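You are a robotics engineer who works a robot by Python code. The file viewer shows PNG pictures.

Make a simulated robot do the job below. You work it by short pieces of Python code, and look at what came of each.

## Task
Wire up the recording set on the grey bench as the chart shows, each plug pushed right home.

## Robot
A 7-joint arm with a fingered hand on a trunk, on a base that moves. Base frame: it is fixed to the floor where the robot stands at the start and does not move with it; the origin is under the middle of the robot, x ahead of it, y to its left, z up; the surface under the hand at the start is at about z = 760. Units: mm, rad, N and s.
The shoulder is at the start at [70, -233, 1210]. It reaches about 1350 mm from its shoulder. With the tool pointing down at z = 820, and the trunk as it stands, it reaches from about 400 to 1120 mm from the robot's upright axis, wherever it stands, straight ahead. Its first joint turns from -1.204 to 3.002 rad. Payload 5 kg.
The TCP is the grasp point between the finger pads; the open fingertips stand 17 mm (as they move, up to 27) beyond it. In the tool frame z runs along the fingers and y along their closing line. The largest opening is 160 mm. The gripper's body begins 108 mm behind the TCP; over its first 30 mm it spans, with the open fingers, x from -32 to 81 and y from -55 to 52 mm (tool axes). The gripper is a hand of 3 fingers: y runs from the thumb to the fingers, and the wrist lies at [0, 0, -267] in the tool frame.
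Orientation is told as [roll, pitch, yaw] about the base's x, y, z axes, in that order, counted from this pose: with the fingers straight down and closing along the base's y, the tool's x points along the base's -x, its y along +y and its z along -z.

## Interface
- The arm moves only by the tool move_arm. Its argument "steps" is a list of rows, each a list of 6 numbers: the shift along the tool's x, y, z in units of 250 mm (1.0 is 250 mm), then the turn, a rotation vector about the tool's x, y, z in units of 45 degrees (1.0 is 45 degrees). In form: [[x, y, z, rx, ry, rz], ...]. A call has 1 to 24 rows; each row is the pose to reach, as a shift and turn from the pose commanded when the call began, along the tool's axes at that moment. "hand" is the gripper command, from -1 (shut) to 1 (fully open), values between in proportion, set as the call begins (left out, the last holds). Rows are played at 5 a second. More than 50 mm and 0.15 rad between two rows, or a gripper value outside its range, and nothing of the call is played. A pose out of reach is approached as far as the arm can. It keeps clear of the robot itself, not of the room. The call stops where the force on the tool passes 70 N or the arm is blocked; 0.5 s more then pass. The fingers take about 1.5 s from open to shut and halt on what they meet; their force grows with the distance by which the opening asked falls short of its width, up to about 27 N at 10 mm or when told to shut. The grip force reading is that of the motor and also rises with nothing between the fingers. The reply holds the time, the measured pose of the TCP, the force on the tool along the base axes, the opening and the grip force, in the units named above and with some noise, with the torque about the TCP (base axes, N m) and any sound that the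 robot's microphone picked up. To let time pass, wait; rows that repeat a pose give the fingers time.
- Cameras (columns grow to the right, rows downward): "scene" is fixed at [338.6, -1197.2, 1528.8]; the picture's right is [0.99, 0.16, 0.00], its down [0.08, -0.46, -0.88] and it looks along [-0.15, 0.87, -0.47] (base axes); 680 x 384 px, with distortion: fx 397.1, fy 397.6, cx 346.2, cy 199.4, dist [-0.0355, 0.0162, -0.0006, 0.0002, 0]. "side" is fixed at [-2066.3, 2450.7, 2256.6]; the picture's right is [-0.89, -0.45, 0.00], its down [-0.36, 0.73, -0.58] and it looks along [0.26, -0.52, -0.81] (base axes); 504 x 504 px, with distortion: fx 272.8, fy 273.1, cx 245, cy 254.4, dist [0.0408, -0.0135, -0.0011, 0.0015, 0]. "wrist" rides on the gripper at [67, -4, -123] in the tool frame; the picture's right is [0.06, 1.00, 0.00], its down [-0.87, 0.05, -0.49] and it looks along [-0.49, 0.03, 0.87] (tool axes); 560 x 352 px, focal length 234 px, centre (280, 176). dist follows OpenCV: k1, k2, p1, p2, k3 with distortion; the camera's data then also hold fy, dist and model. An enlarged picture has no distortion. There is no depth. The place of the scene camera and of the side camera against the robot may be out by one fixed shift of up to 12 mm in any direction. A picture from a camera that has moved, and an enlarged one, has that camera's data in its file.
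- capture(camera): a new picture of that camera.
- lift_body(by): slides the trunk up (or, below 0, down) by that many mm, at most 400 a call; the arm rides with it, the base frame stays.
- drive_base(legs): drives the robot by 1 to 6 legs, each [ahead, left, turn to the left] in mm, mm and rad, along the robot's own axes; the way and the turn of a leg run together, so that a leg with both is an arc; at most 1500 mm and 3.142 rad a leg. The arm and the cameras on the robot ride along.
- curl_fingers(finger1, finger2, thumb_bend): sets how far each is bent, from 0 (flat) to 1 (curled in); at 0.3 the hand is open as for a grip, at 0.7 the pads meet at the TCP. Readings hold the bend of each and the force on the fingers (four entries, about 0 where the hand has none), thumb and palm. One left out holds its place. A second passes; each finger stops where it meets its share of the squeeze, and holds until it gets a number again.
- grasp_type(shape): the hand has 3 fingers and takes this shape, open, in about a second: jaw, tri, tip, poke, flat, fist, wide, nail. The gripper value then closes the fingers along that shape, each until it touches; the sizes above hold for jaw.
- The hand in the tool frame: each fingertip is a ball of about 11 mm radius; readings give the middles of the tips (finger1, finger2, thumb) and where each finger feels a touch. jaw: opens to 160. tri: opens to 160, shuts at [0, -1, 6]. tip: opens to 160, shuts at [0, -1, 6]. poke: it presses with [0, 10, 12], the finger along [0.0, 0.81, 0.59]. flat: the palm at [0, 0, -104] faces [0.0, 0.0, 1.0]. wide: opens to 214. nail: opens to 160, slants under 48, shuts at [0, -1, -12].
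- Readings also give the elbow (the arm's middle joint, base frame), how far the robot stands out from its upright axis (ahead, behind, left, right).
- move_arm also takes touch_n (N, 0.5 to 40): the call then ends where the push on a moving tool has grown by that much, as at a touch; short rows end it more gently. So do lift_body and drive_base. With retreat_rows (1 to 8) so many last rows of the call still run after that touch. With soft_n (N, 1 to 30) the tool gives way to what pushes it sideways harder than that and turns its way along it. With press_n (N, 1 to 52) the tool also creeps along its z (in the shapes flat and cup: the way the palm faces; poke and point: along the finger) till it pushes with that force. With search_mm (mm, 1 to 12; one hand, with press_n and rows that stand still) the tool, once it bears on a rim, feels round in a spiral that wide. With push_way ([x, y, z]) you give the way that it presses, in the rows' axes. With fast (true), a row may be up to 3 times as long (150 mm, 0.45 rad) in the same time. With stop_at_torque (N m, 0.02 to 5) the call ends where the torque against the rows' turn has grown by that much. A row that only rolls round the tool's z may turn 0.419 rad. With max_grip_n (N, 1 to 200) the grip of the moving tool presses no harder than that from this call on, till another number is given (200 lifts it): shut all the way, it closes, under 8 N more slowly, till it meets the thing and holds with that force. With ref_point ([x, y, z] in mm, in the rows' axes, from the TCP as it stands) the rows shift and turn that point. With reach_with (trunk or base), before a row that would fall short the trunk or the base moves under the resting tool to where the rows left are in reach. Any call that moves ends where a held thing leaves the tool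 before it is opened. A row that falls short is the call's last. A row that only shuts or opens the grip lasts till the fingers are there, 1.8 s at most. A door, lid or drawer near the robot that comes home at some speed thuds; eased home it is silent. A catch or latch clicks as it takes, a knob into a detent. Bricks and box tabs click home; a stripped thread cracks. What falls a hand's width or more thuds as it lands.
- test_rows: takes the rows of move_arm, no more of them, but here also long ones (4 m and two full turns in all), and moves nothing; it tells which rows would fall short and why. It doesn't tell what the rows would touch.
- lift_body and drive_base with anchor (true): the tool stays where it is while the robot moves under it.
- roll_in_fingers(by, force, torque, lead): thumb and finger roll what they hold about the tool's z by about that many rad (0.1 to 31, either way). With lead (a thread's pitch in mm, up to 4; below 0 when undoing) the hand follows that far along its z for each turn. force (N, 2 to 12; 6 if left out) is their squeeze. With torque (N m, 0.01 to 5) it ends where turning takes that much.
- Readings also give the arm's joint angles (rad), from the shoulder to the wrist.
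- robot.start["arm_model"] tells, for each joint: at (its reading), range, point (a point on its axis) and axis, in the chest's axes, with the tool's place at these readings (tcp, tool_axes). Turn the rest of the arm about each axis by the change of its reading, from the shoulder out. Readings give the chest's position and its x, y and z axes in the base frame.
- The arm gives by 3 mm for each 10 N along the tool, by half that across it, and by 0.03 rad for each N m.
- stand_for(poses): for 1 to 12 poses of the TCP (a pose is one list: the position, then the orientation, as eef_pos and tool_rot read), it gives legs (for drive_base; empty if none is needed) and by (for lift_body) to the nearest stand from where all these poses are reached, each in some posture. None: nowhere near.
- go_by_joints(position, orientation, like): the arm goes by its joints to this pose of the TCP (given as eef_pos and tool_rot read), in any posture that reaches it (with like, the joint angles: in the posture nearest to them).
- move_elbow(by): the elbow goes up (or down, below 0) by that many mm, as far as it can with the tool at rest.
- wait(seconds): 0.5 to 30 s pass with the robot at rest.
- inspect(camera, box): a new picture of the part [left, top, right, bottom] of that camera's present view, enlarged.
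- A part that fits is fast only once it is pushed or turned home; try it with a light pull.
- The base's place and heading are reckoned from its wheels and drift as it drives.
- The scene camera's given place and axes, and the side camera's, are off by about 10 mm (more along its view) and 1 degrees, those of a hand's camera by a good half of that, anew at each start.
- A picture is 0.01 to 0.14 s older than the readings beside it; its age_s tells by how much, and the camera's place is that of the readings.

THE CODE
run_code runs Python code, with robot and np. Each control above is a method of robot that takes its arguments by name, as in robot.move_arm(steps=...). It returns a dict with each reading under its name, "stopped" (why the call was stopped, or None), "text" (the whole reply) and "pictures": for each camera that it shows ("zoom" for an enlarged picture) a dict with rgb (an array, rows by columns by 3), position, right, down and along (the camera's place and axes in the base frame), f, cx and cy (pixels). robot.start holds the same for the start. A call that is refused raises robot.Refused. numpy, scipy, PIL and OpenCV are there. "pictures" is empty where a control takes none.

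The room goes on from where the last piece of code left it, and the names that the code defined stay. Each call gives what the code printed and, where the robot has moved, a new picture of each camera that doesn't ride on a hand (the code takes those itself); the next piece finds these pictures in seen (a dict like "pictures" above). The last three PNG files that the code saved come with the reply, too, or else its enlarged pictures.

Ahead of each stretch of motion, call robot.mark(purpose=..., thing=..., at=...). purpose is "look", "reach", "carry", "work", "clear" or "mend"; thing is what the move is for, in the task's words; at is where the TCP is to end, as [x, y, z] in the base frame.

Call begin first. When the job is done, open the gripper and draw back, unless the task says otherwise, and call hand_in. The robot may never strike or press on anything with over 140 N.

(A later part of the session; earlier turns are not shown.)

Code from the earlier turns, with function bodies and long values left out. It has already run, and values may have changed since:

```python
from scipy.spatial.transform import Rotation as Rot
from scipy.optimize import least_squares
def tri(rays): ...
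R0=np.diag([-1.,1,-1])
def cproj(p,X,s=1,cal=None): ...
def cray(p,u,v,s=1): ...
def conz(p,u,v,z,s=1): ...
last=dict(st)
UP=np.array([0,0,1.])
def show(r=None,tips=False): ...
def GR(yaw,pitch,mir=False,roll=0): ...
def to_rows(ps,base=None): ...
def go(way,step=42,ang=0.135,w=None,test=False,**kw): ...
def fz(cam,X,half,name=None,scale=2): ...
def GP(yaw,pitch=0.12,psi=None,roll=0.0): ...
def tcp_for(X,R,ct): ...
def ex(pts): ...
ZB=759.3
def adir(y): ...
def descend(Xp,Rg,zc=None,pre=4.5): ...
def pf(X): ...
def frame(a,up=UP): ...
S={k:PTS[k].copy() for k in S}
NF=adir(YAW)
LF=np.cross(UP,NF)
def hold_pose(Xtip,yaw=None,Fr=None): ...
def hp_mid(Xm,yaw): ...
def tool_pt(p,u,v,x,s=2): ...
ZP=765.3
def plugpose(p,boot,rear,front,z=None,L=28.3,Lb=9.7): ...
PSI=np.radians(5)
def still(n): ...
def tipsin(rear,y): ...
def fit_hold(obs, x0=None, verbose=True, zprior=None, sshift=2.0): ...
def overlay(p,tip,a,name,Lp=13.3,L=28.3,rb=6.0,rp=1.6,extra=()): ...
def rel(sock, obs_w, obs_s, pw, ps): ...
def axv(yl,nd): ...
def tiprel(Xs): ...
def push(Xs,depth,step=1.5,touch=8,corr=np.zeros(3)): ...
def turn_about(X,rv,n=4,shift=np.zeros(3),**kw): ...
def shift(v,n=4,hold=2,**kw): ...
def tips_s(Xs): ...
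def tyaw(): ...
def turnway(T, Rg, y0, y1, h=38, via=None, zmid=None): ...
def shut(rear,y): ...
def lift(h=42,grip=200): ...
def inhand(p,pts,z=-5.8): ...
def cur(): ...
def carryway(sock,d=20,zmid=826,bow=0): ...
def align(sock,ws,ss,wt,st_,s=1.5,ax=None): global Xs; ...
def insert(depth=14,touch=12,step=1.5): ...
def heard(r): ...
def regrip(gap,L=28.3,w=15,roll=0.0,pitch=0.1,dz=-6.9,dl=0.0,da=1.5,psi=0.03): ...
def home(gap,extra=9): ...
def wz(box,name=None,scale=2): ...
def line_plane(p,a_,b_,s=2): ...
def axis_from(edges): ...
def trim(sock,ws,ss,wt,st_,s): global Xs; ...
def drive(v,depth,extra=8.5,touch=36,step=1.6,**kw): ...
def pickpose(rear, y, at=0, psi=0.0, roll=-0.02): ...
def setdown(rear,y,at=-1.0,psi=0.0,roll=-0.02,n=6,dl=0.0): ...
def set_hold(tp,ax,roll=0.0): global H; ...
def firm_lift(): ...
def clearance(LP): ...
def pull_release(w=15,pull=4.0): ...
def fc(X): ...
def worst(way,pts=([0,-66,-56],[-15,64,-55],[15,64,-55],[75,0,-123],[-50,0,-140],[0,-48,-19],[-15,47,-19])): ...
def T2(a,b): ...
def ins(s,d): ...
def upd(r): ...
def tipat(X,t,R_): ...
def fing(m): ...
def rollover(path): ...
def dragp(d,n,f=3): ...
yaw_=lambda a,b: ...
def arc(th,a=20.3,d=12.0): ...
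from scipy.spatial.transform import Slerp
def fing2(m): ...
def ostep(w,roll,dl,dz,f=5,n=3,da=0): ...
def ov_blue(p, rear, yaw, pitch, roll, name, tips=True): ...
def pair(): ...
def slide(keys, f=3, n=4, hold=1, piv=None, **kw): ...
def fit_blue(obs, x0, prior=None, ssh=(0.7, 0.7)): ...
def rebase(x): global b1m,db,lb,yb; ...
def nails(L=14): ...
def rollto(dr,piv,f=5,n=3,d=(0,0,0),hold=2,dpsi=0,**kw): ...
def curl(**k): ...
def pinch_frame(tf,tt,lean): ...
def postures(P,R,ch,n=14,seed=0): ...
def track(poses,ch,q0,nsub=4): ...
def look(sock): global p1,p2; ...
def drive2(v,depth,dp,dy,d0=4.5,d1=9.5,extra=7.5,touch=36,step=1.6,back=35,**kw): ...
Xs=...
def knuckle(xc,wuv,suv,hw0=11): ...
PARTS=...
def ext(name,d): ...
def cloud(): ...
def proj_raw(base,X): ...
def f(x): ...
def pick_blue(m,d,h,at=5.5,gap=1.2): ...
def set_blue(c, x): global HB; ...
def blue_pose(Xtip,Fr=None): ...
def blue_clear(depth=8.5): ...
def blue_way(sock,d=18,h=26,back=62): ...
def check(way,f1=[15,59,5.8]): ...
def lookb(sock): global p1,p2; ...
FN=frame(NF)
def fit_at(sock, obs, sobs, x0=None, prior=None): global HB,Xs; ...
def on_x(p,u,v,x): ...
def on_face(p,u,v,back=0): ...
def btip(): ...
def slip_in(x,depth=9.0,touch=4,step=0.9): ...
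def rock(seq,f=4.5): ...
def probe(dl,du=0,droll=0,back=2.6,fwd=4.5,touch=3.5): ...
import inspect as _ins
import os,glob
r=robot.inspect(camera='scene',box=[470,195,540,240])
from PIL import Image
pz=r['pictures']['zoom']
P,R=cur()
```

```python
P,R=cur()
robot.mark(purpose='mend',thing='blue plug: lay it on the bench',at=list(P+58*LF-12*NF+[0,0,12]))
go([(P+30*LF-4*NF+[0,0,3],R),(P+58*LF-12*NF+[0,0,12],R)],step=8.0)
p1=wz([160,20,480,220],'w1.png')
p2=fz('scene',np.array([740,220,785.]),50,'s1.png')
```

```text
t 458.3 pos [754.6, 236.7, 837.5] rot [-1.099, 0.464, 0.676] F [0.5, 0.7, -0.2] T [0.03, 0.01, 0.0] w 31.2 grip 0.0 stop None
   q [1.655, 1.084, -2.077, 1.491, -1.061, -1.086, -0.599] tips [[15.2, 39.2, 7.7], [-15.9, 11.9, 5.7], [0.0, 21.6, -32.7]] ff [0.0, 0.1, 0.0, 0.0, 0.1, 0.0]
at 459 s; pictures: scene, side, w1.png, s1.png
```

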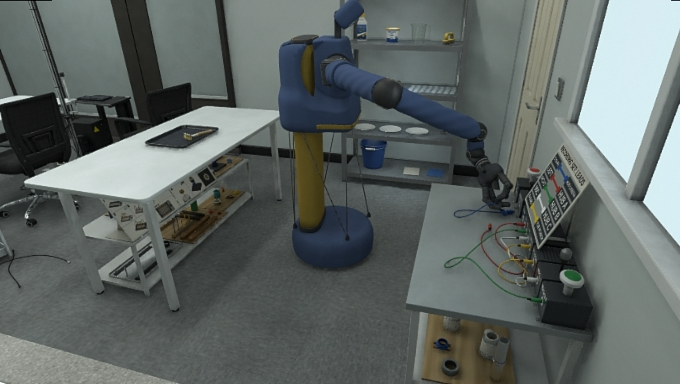

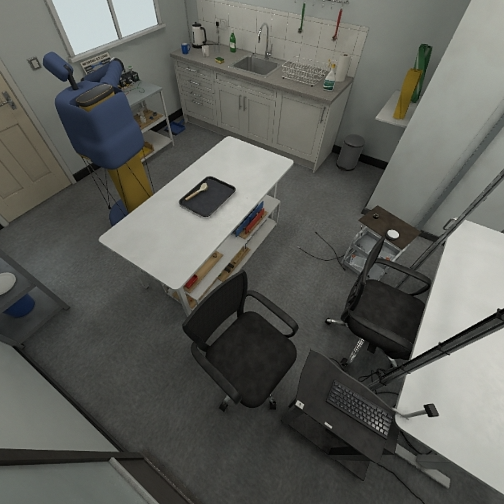

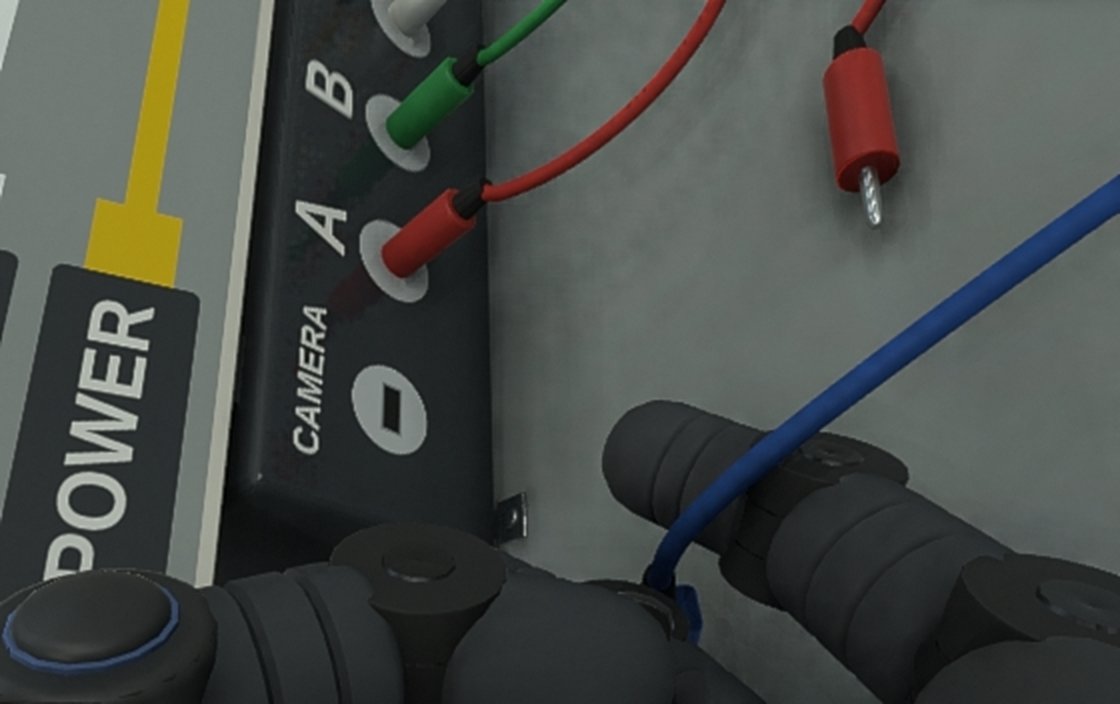

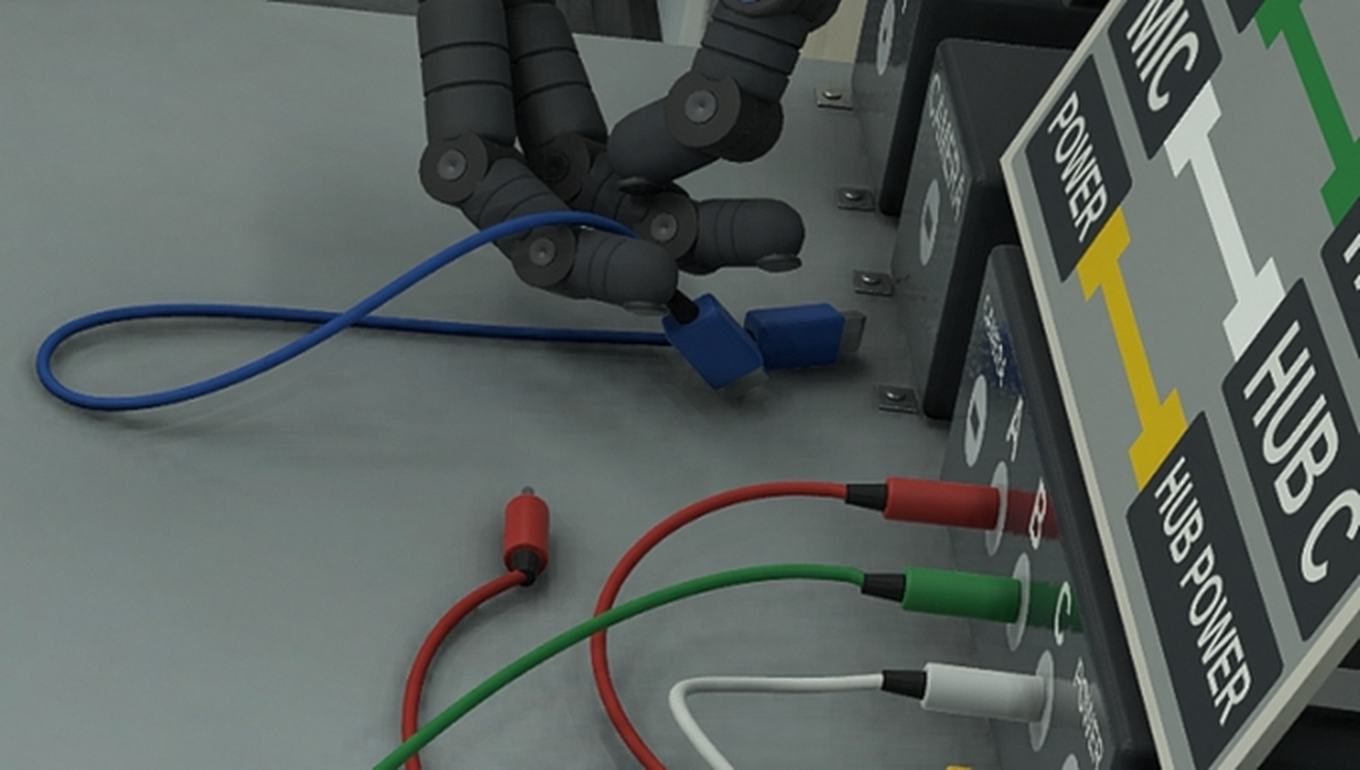

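```python
P,R=cur(); t1=np.array(last['fingertips'][0]); X0=P+R@t1; print(X0)
Ru=GP(0.0,0.0,psi=0.0); sl=Slerp([0,1],Rot.from_matrix([R,Ru]))
X1=np.array([722,236,793.])
way=[tipat(X0+(X1-X0)*s,t1,sl(s).as_matrix()) for s in (0.25,0.5,0.75,1.0)]
for P_,R_ in way:
    print(P_.round(0),{k:(P_+R_@np.array(v[0],float)).round(0).tolist() for k,v in PARTS.items() if k in('f2 last','f2 mid','th mid','f1 last(.5)')},(P_+R_@np.array(last['fingertips'][1])).round(0))
go(way,test=True)
```

```text
[726.16 240.5  810.14]
[756. 235. 835.] {'f2 last': [739.0, 275.0, 802.0], 'f2 mid': [723.0, 308.0, 816.0], 'th mid': [767.0, 251.0, 895.0], 'f1 last(.5)': [707.0, 268.0, 803.0]} [764. 244. 818.]
[753. 219. 827.] {'f2 last': [745.0, 269.0, 808.0], 'f2 mid': [736.0, 300.0, 832.0], 'th mid': [764.0, 215.0, 890.0], 'f1 last(.5)': [712.0, 270.0, 808.0]} [763. 231. 814.]
[746. 206. 815.] {'f2 last': [750.0, 260.0, 812.0], 'f2 mid': [746.0, 283.0, 844.0], 'th mid': [754.0, 181.0, 874.0], 'f1 last(.5)': [717.0, 267.0, 813.0]} [759. 219. 806.]
[737. 197. 801.] {'f2 last': [752.0, 247.0, 813.0], 'f2 mid': [752.0, 261.0, 851.0], 'th mid': [737.0, 155.0, 849.0], 'f1 last(.5)': [722.0, 261.0, 817.0]} [753. 209. 795.]
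11 every row is in reach
fingertips at the last pose, as now bent (base frame): [[721.0, 222.0, 794.0], [751.0, 195.0, 796.0], [736.0, 205.0, 832.0]]
at 459 s; pictures: scene, side
```

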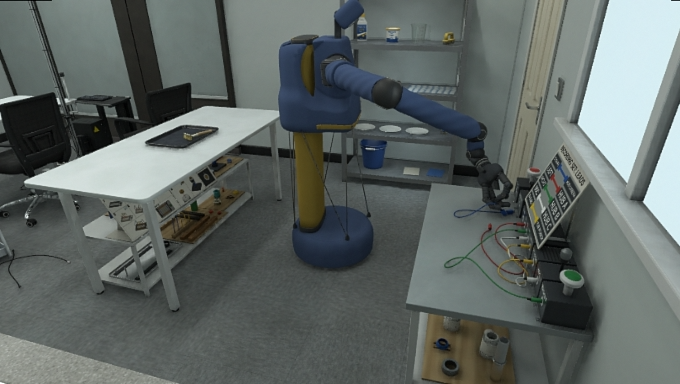

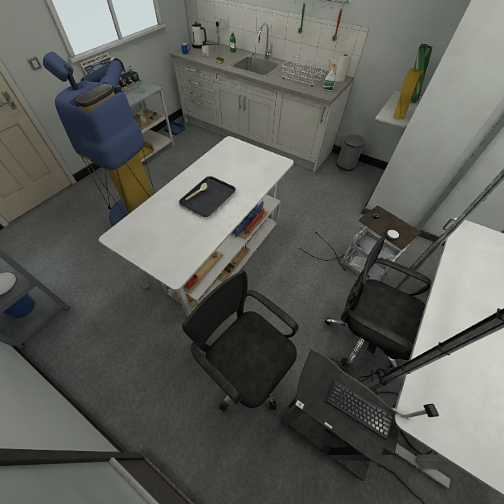

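```python
p0=wz([246,121,296,153],'a.png')
robot.mark(purpose='mend',thing='blue plug: lay it on the bench',at=list(way[-1][0]))
go(way,ang=0.11)
p1=wz([170,60,430,224],'w1.png')
p2=fz('scene',np.array([740,220,785.]),50,'s1.png')
```

```text
t 462.6 pos [737.5, 180.8, 801.6] rot [0.004, 0.003, 0.001] F [-0.1, 0.0, 0.0] T [-0.03, 0.01, -0.01] w 31.2 grip 0.0 stop None
   q [1.62, 0.754, -2.358, 0.347, -1.299, 0.714, -0.319] tips [[15.2, 39.2, 7.7], [-15.9, 11.9, 5.7], [0.6, 21.7, -32.9]] ff [0.0, 0.0, 0.0, 0.0, 0.1, 0.0]
at 463 s; pictures: scene, side, a.png, w1.png, s1.png
```

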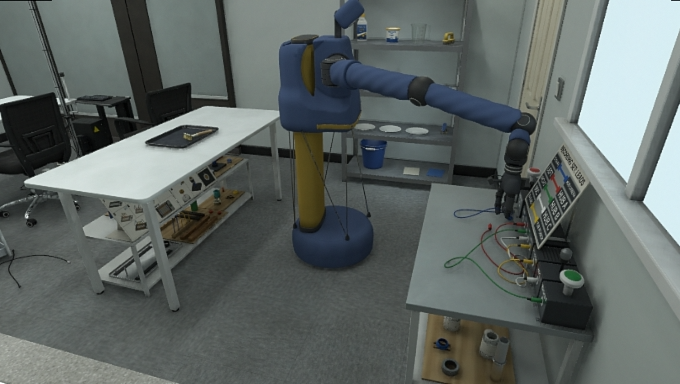

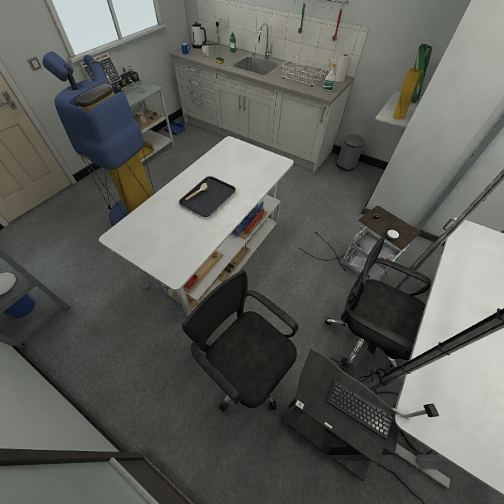

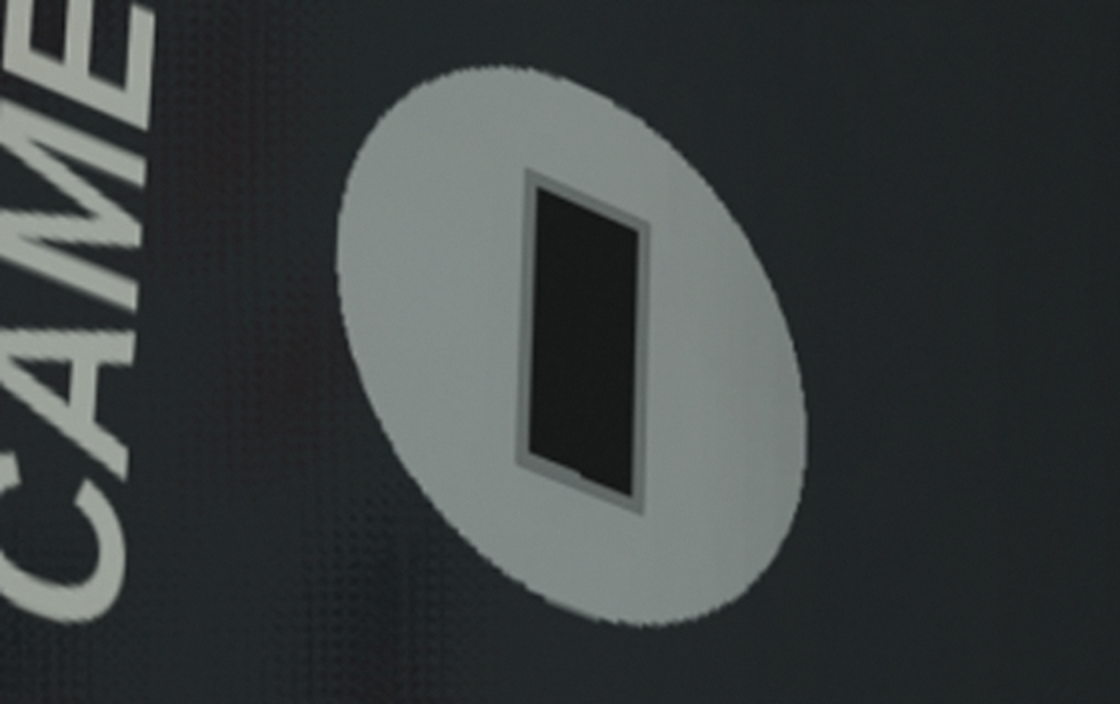

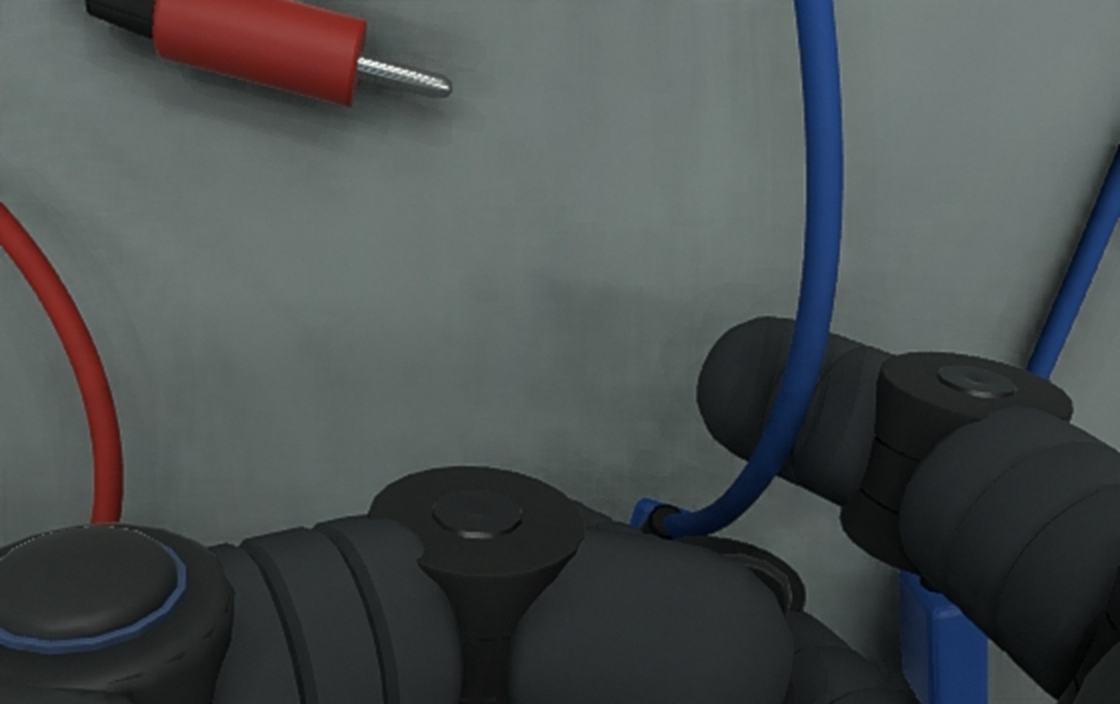

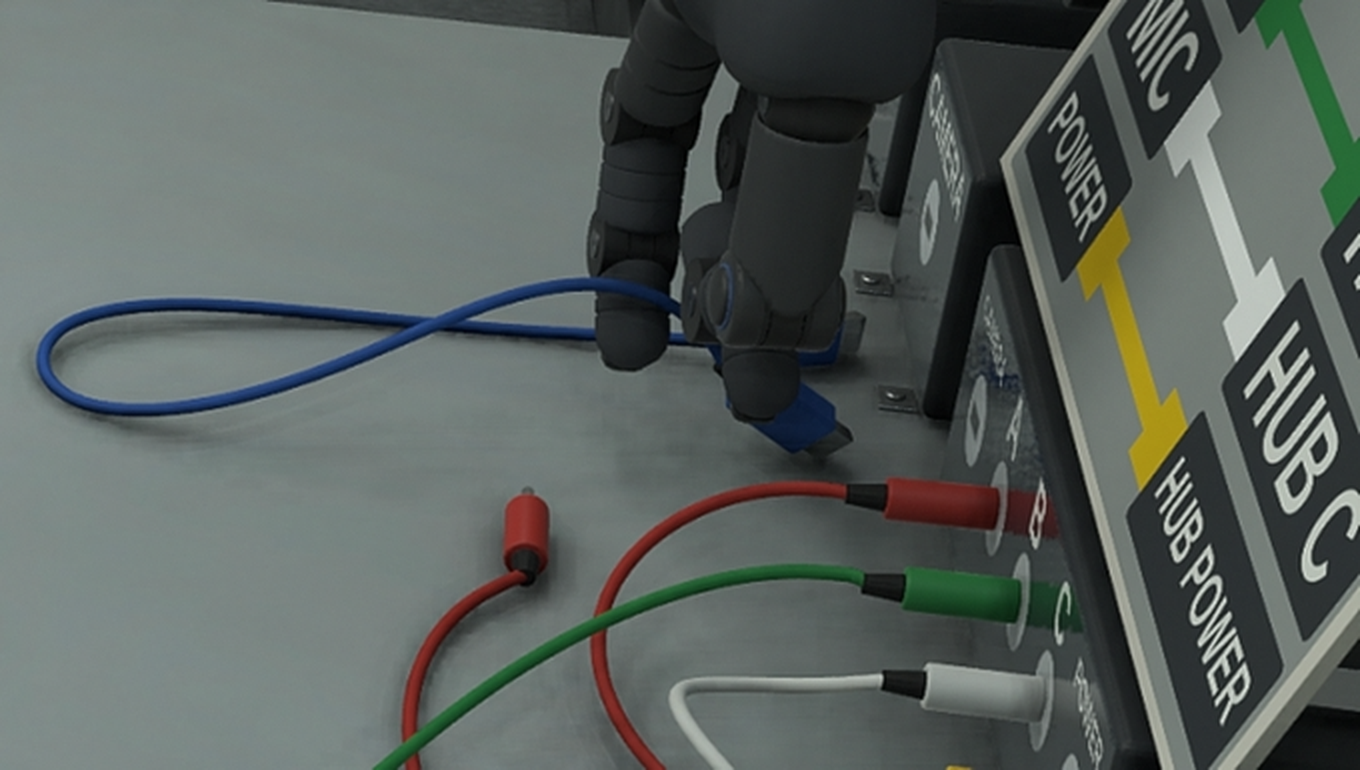

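```python
upd(robot.curl_fingers(finger1=0.40)); show(); print(last['bend'])
p1=wz([170,60,430,224],'w1.png')
p2=fz('scene',np.array([740,220,785.]),50,'s1.png')
```

```text
t 464.1 pos [738.2, 181.3, 800.7] rot [0.006, 0.003, 0.001] F [-0.5, 0.4, -0.6] T [-0.03, 0.01, -0.02] w 49.4 grip 0.1 stop None
   q [1.62, 0.754, -2.36, 0.346, -1.299, 0.716, -0.321] tips [[14.9, 70.2, 7.4], [-15.9, 11.9, 5.7], [0.6, 21.7, -32.9]] ff [0.0, 0.0, 0.0, 0.1, 0.0, 0.1]
[0.4, 0.7, 0.89]
at 464 s; pictures: scene, side, w1.png, s1.png
```

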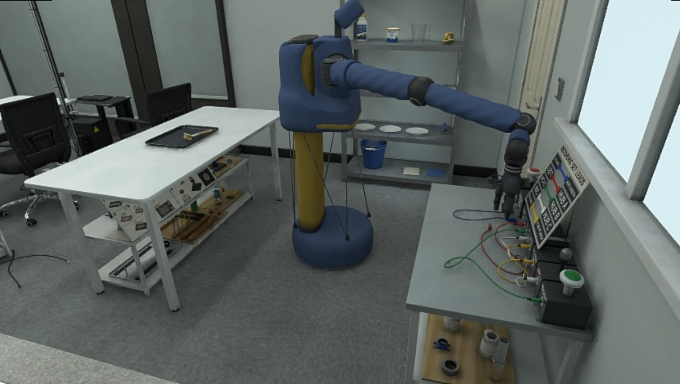

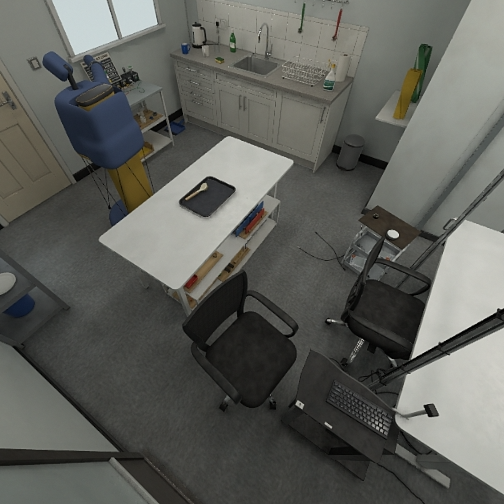

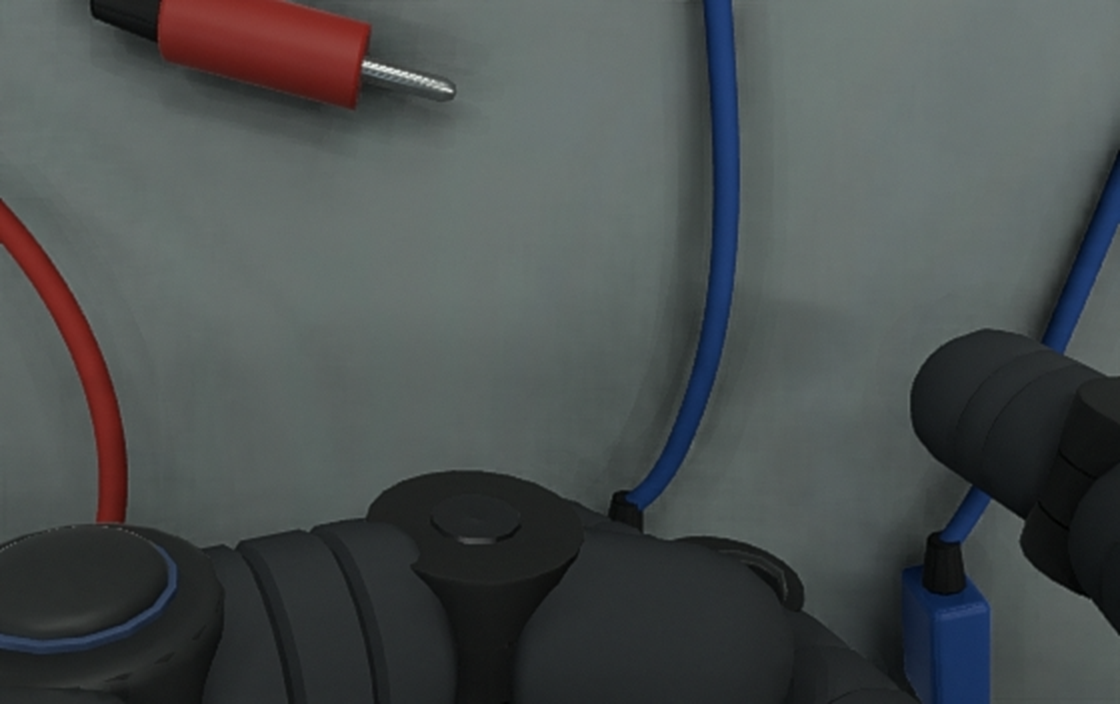

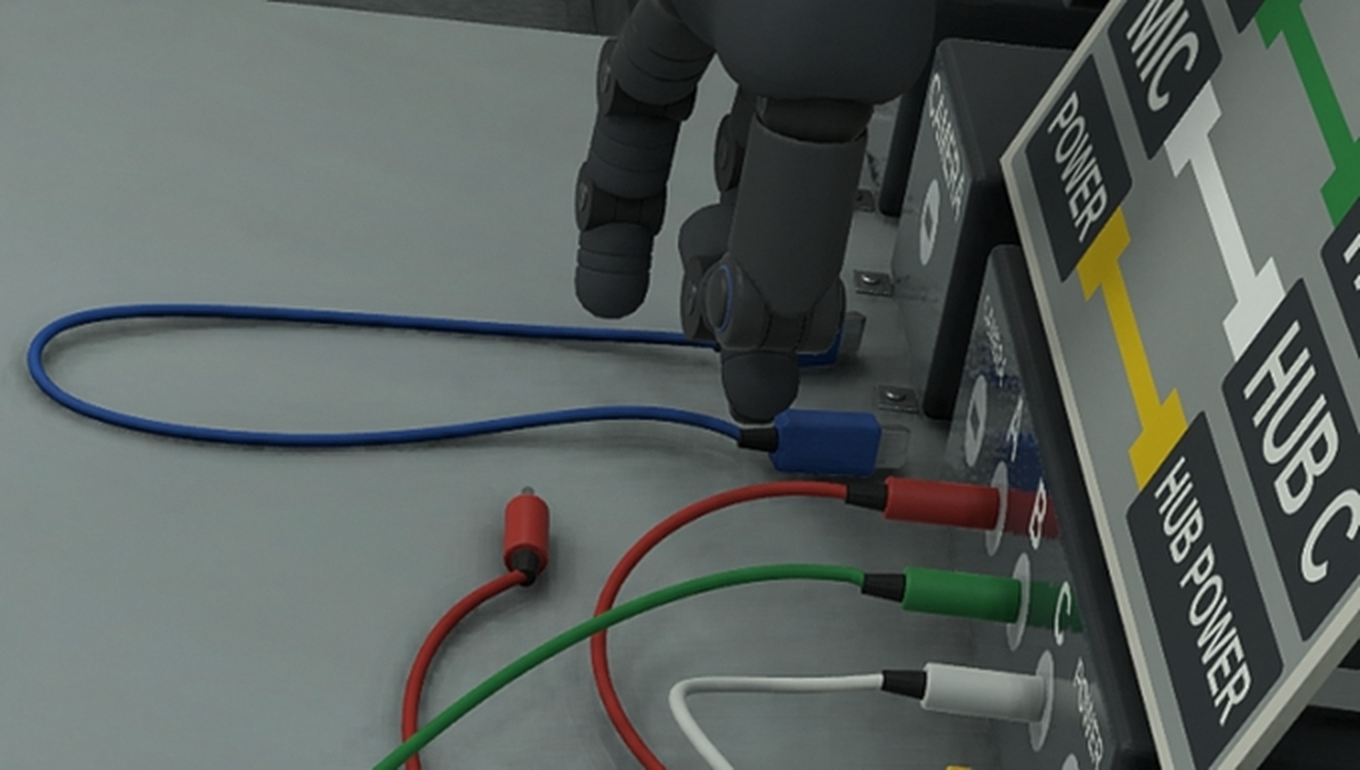

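```python
pc=fz('scene',np.array([835,305,880.]),22,'a.png')
pb=fz('scene',np.array([785,250,768.]),22,'b.png')
p1=wz([330,130,450,300],'w1.png')
print(S['CAM'],S['hCAM'],PSI)
```

```text
[822.03 304.17 801.44] [805.93 180.46 801.81] 0.08726646259971647
at 464 s; pictures: a.png, b.png, w1.png
```

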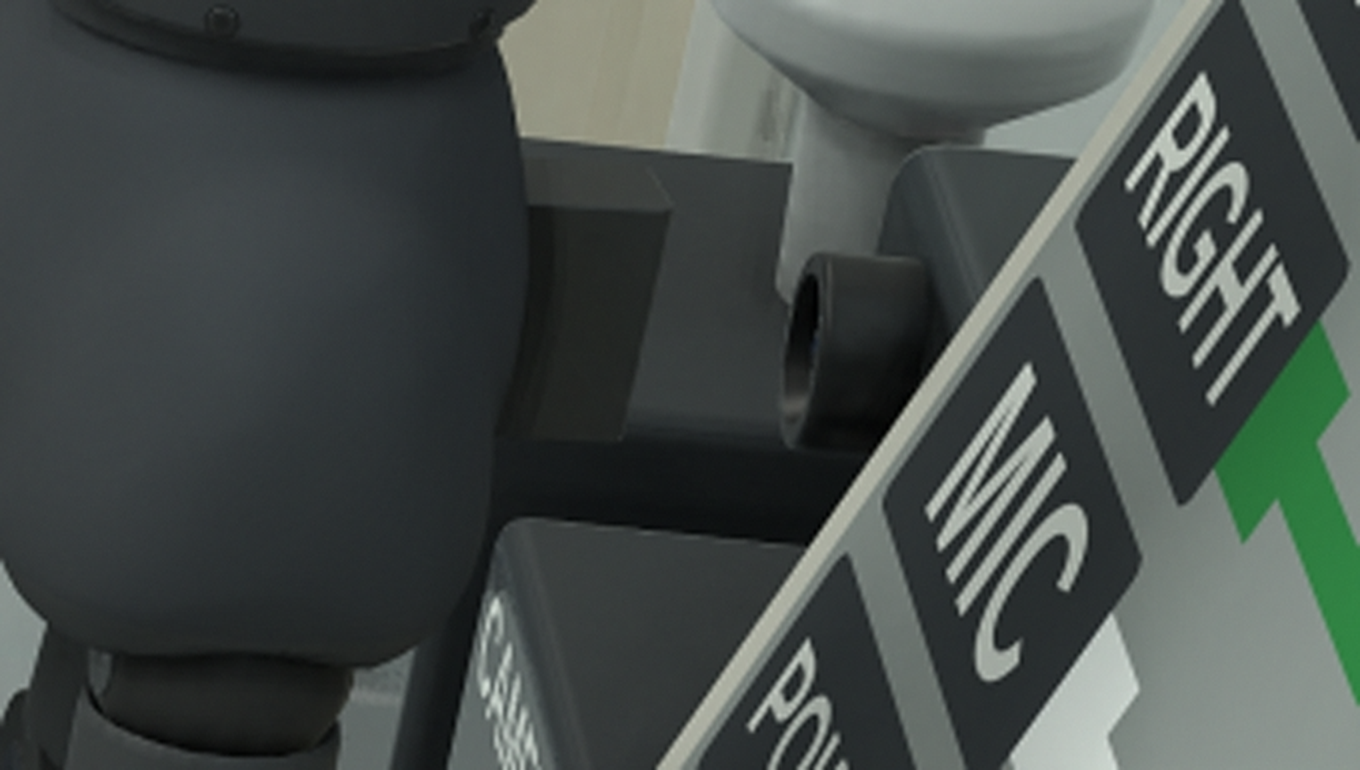

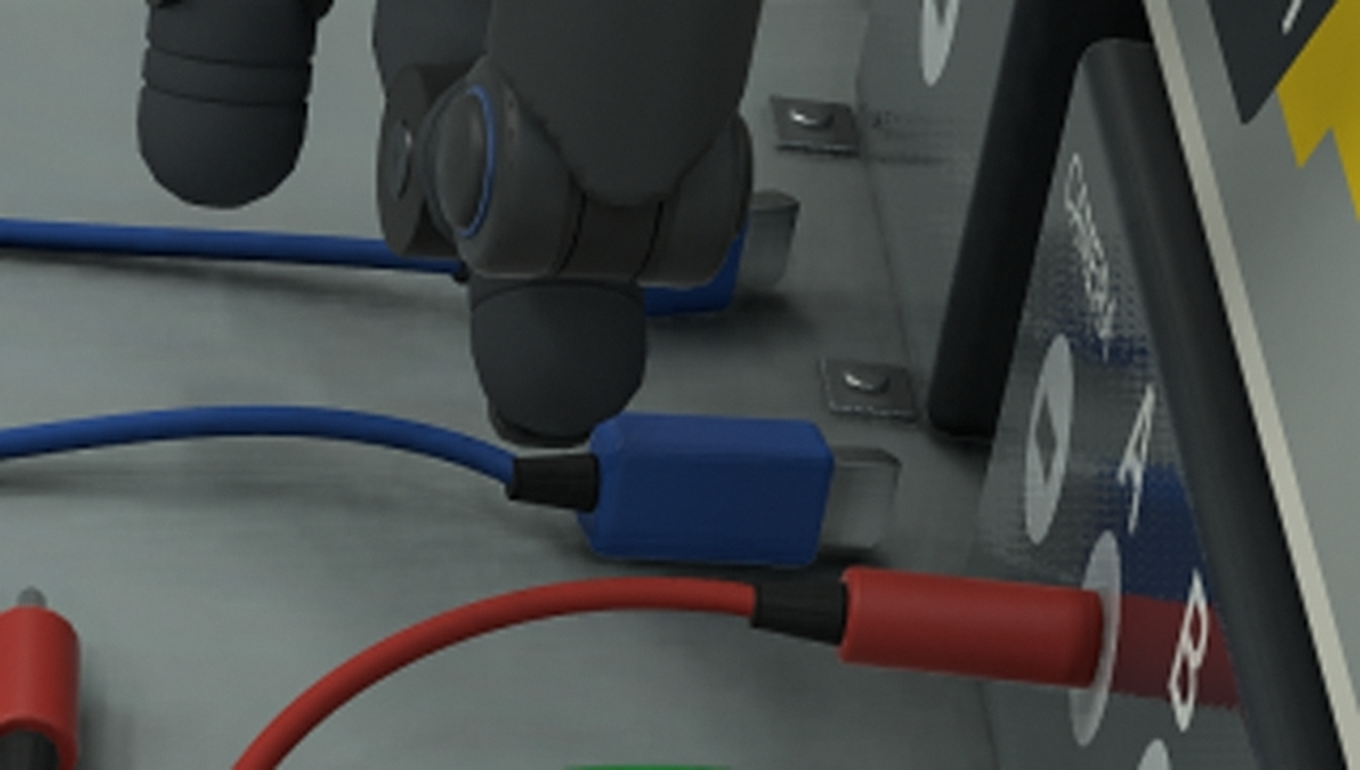

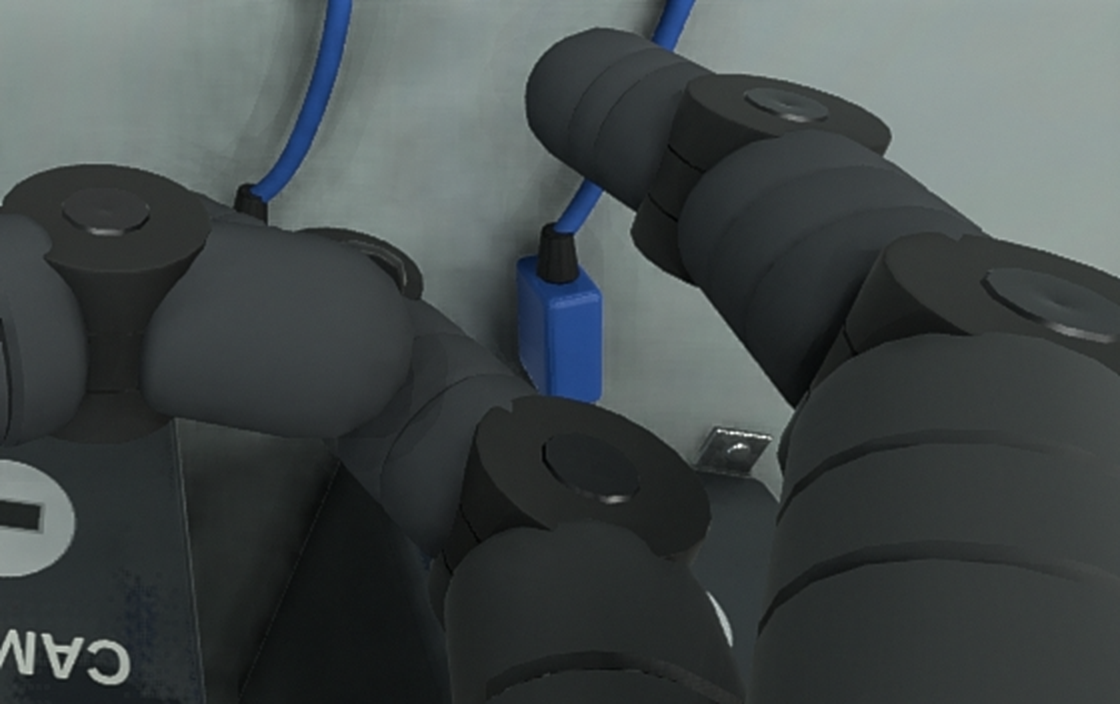

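```python
def onplane(p,u,v,X0,n):
    o,d=cray(p,u,v,2); return o+d*((X0-o)@n)/(d@n)
L=onplane(pc,803,350,S['CAM'],LF); print('lens front',L,FN.T@(L-S['CAM']))
P,R=cur()
for u,v in [(668,208),(620,440)]:
    X=onplane(pc,u,v,P+np.array([0,-15,0]),np.array([0,1.,0])); print('block',R.T@(X-P))
for (u,v,z) in [(556,258,ZB+8),(575,298,ZB+16),(576,402,ZB+16),(558,232,ZB+8)]: print(conz(p1,u,v,z,2))
print('b1',[conz(pb,u,v,z,2) for u,v,z in [(598,482,ZB+8),(515,478,ZB+8),(890,500,ZB+8)]], conz(p1,250,190,ZB+8,2))
```

```text
lens front [844.85 301.22 889.53] [23.01 -0.   88.09]
block [ -44.53  -14.27 -158.72]
block [ -45.04  -14.42 -128.57]
[770.16 283.32 767.3 ]
[773.85 284.7  775.3 ]
[799.08 292.69 775.3 ]
[764.3  281.96 767.3 ]
b1 [array([768.27, 224.54, 767.3 ]), array([757.97, 224.09, 767.3 ]), array([804.17, 225.05, 767.3 ])] [758.76 221.84 767.3 ]
at 464 s; pictures: none, as the robot has not moved
```

```python
yb=np.radians(17); db=adir(yb); lb=np.cross(UP,db); b1m=np.array([772.,284.2,ZB+8])
CE=np.array([-15,10,-2.])
def rollpose(al,lat,h,psi,roll=0.0,pitch=0.0):
    R=GP(yb,pitch,psi=psi,roll=roll); X=b1m+al*db+lat*lb; X[2]=ZB+h; return tipat(X,CE,R)
print(Rot.from_matrix(GP(0,0,psi=0.2)@R0.T).as_euler('xyz'))
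P,R=cur(); Ph,Rh=rollpose(7,0,31,np.radians(3))
robot.mark(purpose='reach',thing='blue plug for the CAMERA socket',at=list(rollpose(7,0,16,np.radians(3))[0]))
go([(P+[6,35,6],GP(0.15,0,psi=0)),(Ph,Rh)],step=20,w=14,max_grip_n=200)
p1=wz([220,110,370,225],'w1.png')
p2=fz('scene',b1m+15*db+[0,0,10],18,'s1.png')
fing2(b1m)
```

```text
[0.  0.  0.2]
t 466.3 pos [764.6, 260.6, 788.8] rot [-0.003, 0.0, 0.346] F [-0.3, -1.2, 1.3] T [-0.05, 0.0, 0.01] w 15.2 grip 0.1 stop None
   q [1.693, 0.829, -2.208, 0.674, -1.269, 0.464, -0.454] tips [[14.7, 18.6, -11.9], [-14.8, 15.9, -11.7], [-0.2, -17.9, -14.9]] ff [0.1, 0.1, 0.1, 0.1, 0.0, 0.0]
tips (along,left,h) [array([-23.06,  10.01,  33.87]), array([ 6.53,  8.8 , 33.67]), array([ -6.35, -25.68,  37.  ])] touch []
at 466 s; pictures: scene, side, w1.png, s1.png
```

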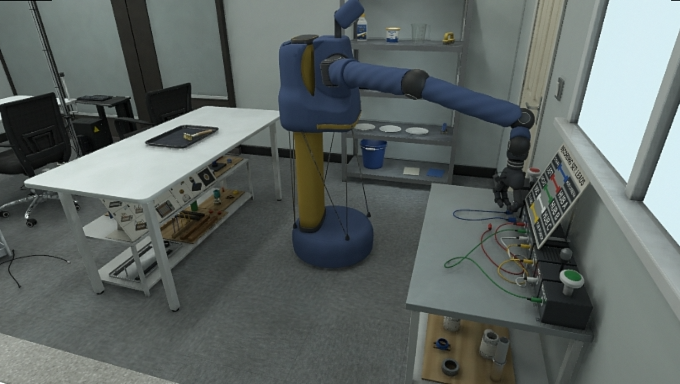

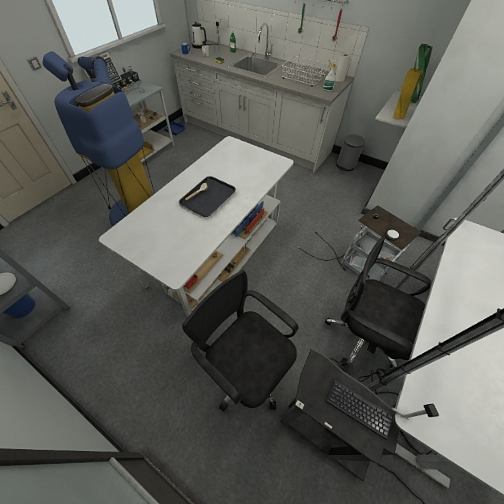

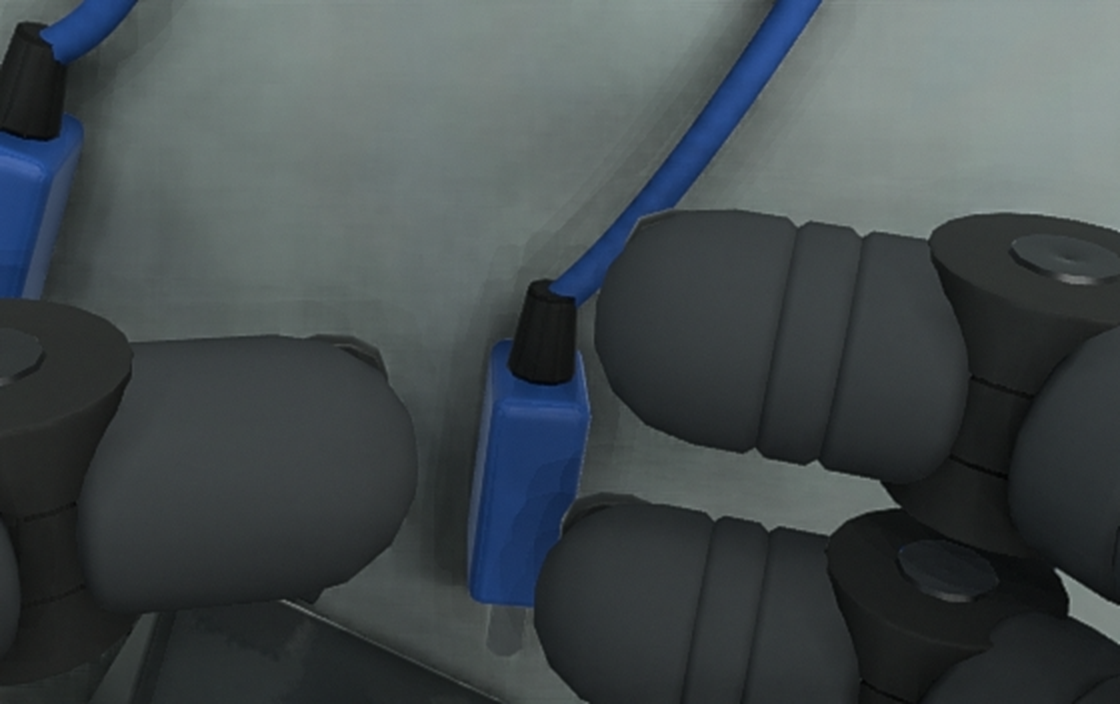

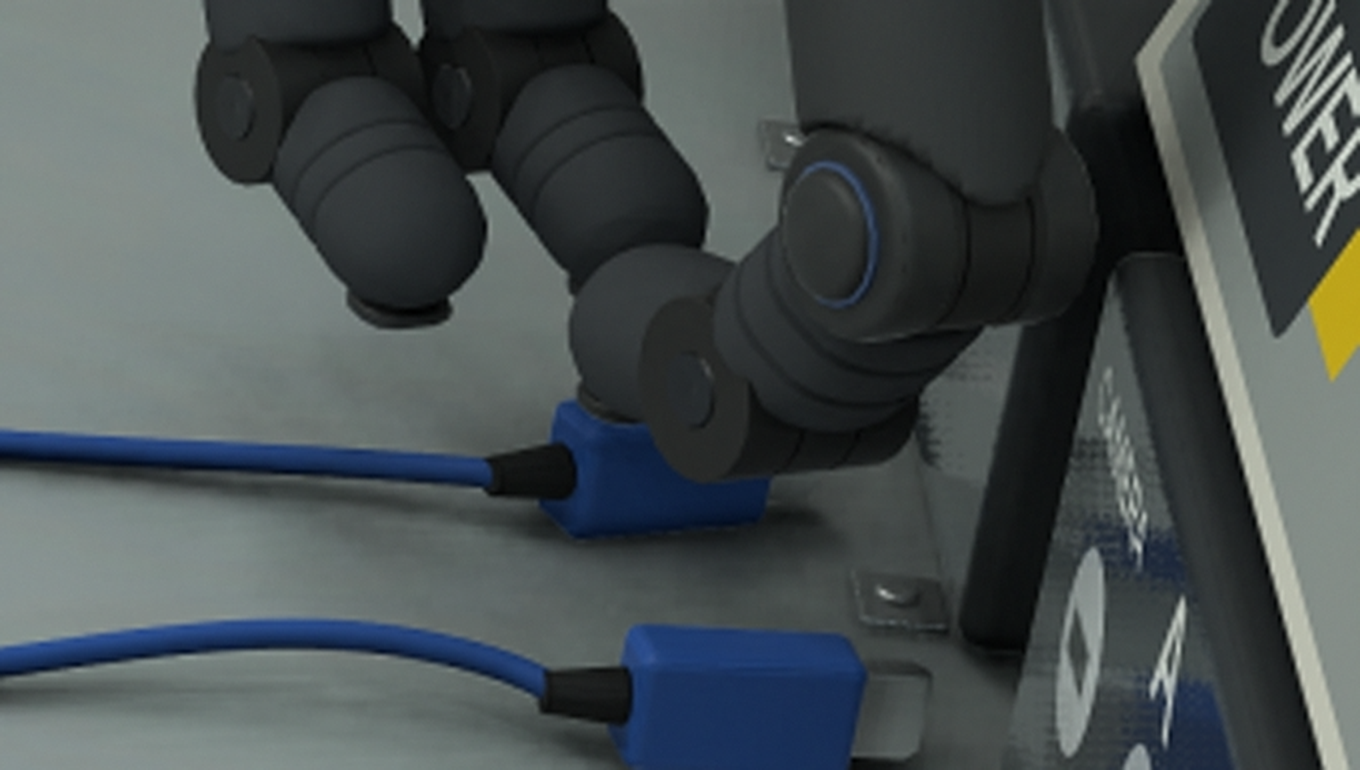

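```python
obs=[(p1,543,413,(0.4,7.6,0)),(p1,474,600,(27,7.5,4.6)),(p1,504,655,(36,5.5,0)),(p1,550,290,(-9.7,0,0)),(p1,543,362,(0,0,0)),(p1,497,412,(0.4,7.6,4.6)),(p1,589,415,(0.4,7.6,-4.6)),
     (p2,490,474,(-9.7,0,0)),(p2,563,470,(0,0,0)),(p2,765,522,(27.2,-7.6,4.6)),(p2,572,537,(0.4,-7.6,4.6))]
c,x=fit_blue(obs,[0,0,0,yb,0,np.pi/2],prior={2:(0,0.3),4:(0,0.01),5:(np.pi/2,0.02)},ssh=(3,3))
ov_blue(p1,c,x[3],x[4],x[5],'a.png')
rebase(x); fing2(b1m)
p3=wz([250,165,330,225],'b.png')
```

```text
rear [ 1.43 -0.03  0.13] yaw,pitch,roll [17.12 -0.19 89.59] shift [-1.33 -0.36] res [ 0.1  -0.88  0.11 -0.44 -0.28 -1.26  0.52  1.58 -0.58  2.61  1.12 -1.52 -0.95 -0.46  1.09  0.5  -0.2   0.01 -1.04 -0.37  0.22 -0.12 -0.44 -0.12
  0.42 -0.33 -0.35]
tips (along,left,h) [array([-24.47,  10.1 ,  33.87]), array([ 5.13,  8.82, 33.67]), array([ -7.84, -25.63,  37.  ])] touch []
at 466 s; pictures: a.png, b.png
```

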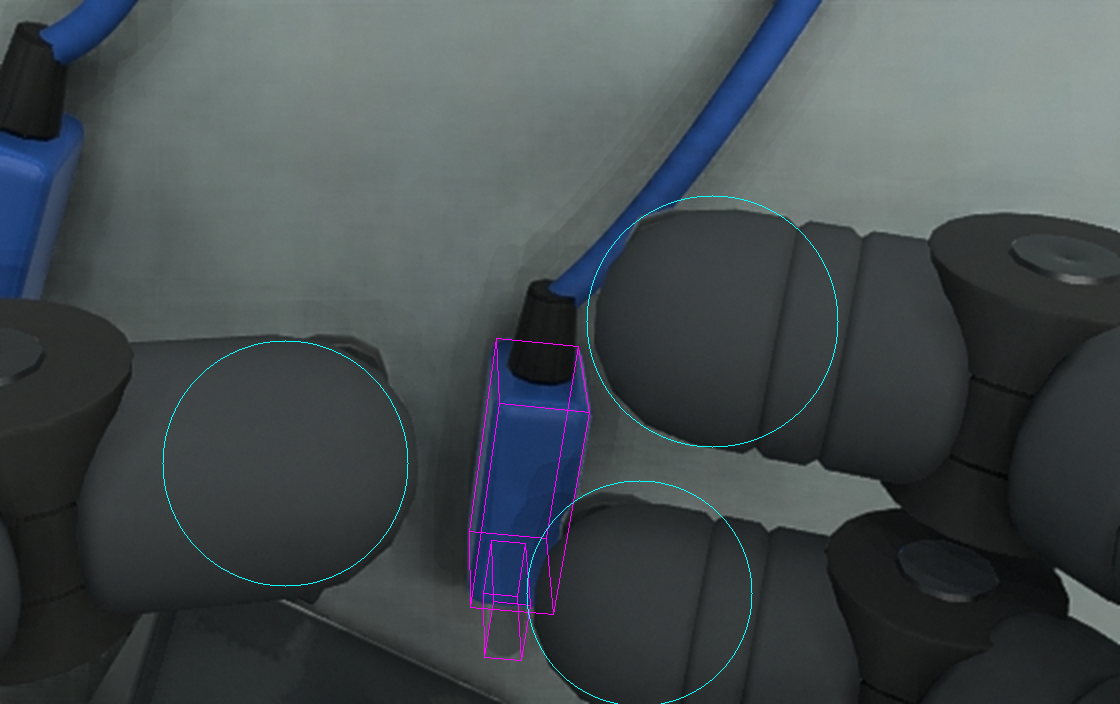

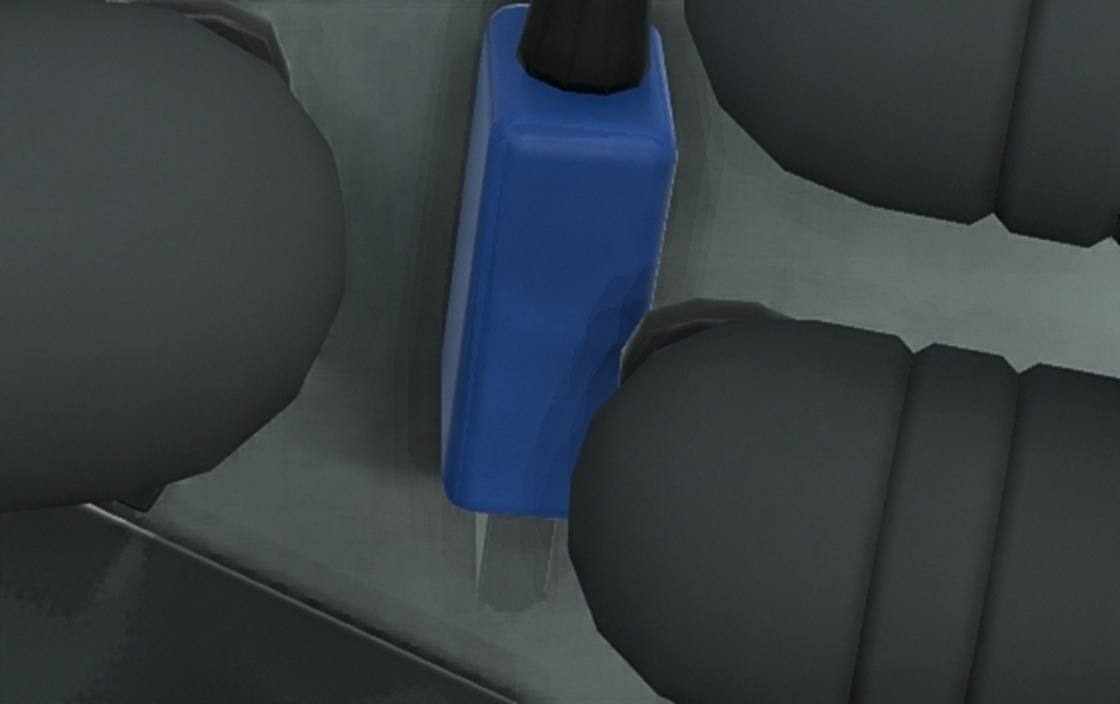

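```python
def avgtips(n=12):
    T=[]
    for i in range(n):
        r=robot.capture(camera='wrist')
        if 'fingertips' not in r: return None
        T.append(r['fingertips'])
    T=np.array(T); print('tips mean',T.mean(0),'sd',T.std(0).max()); return T.mean(0)
print(avgtips())
P,R=cur()
def intool(p,u,v,z):
    o,d=cray(p,u,v,2); o=p['Rt'].T@(o-p['Pt']); d=p['Rt'].T@d; return o+d*(z-o[2])/d[2]
for u,v in [(622,352),(650,312),(700,298),(760,303)]: print('f2 disc',intool(p3,u,v,-2.0))
for u,v in [(290,75),(270,20),(200,0)]: print('th disc',intool(p3,u,v,-2.0))
def fitball(p,pts,z):
    def f(x):
        r=[]
        for u,v in pts:
            o,d=cray(p,u,v,2); X=p['Pt']+p['Rt']@np.array([x[0],x[1],z]); r.append(np.linalg.norm(np.cross(X-o,d))-x[2])
        return r
    s=least_squares(f,[0,0 if pts[0][0]<450 else 18,11]); print(s.x,np.round(s.fun,2))
fitball(p3,[(570,490),(570,550),(598,630),(590,405),(655,350),(660,695)],-12)
fitball(p3,[(345,220),(343,290),(300,395),(212,468),(330,145),(280,75)],-13.5)
```

```text
None
f2 disc [-13.35   8.88  -2.  ]
f2 disc [-10.73  10.11  -2.  ]
f2 disc [-9.69 12.64 -2.  ]
f2 disc [-9.81 15.82 -2.  ]
th disc [ 2.24 -9.33 -2.  ]
th disc [  5.27 -10.44  -2.  ]
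th disc [  6.16 -13.92  -2.  ]
[-16.23  16.22  10.48] [-0.14 -0.09  0.01  0.34 -0.16  0.04]
[214.15 476.95 516.5 ] [-0.08  0.06  0.24 -0.12 -0.13  0.03]
at 466 s; pictures: none, as the robot has not moved
```

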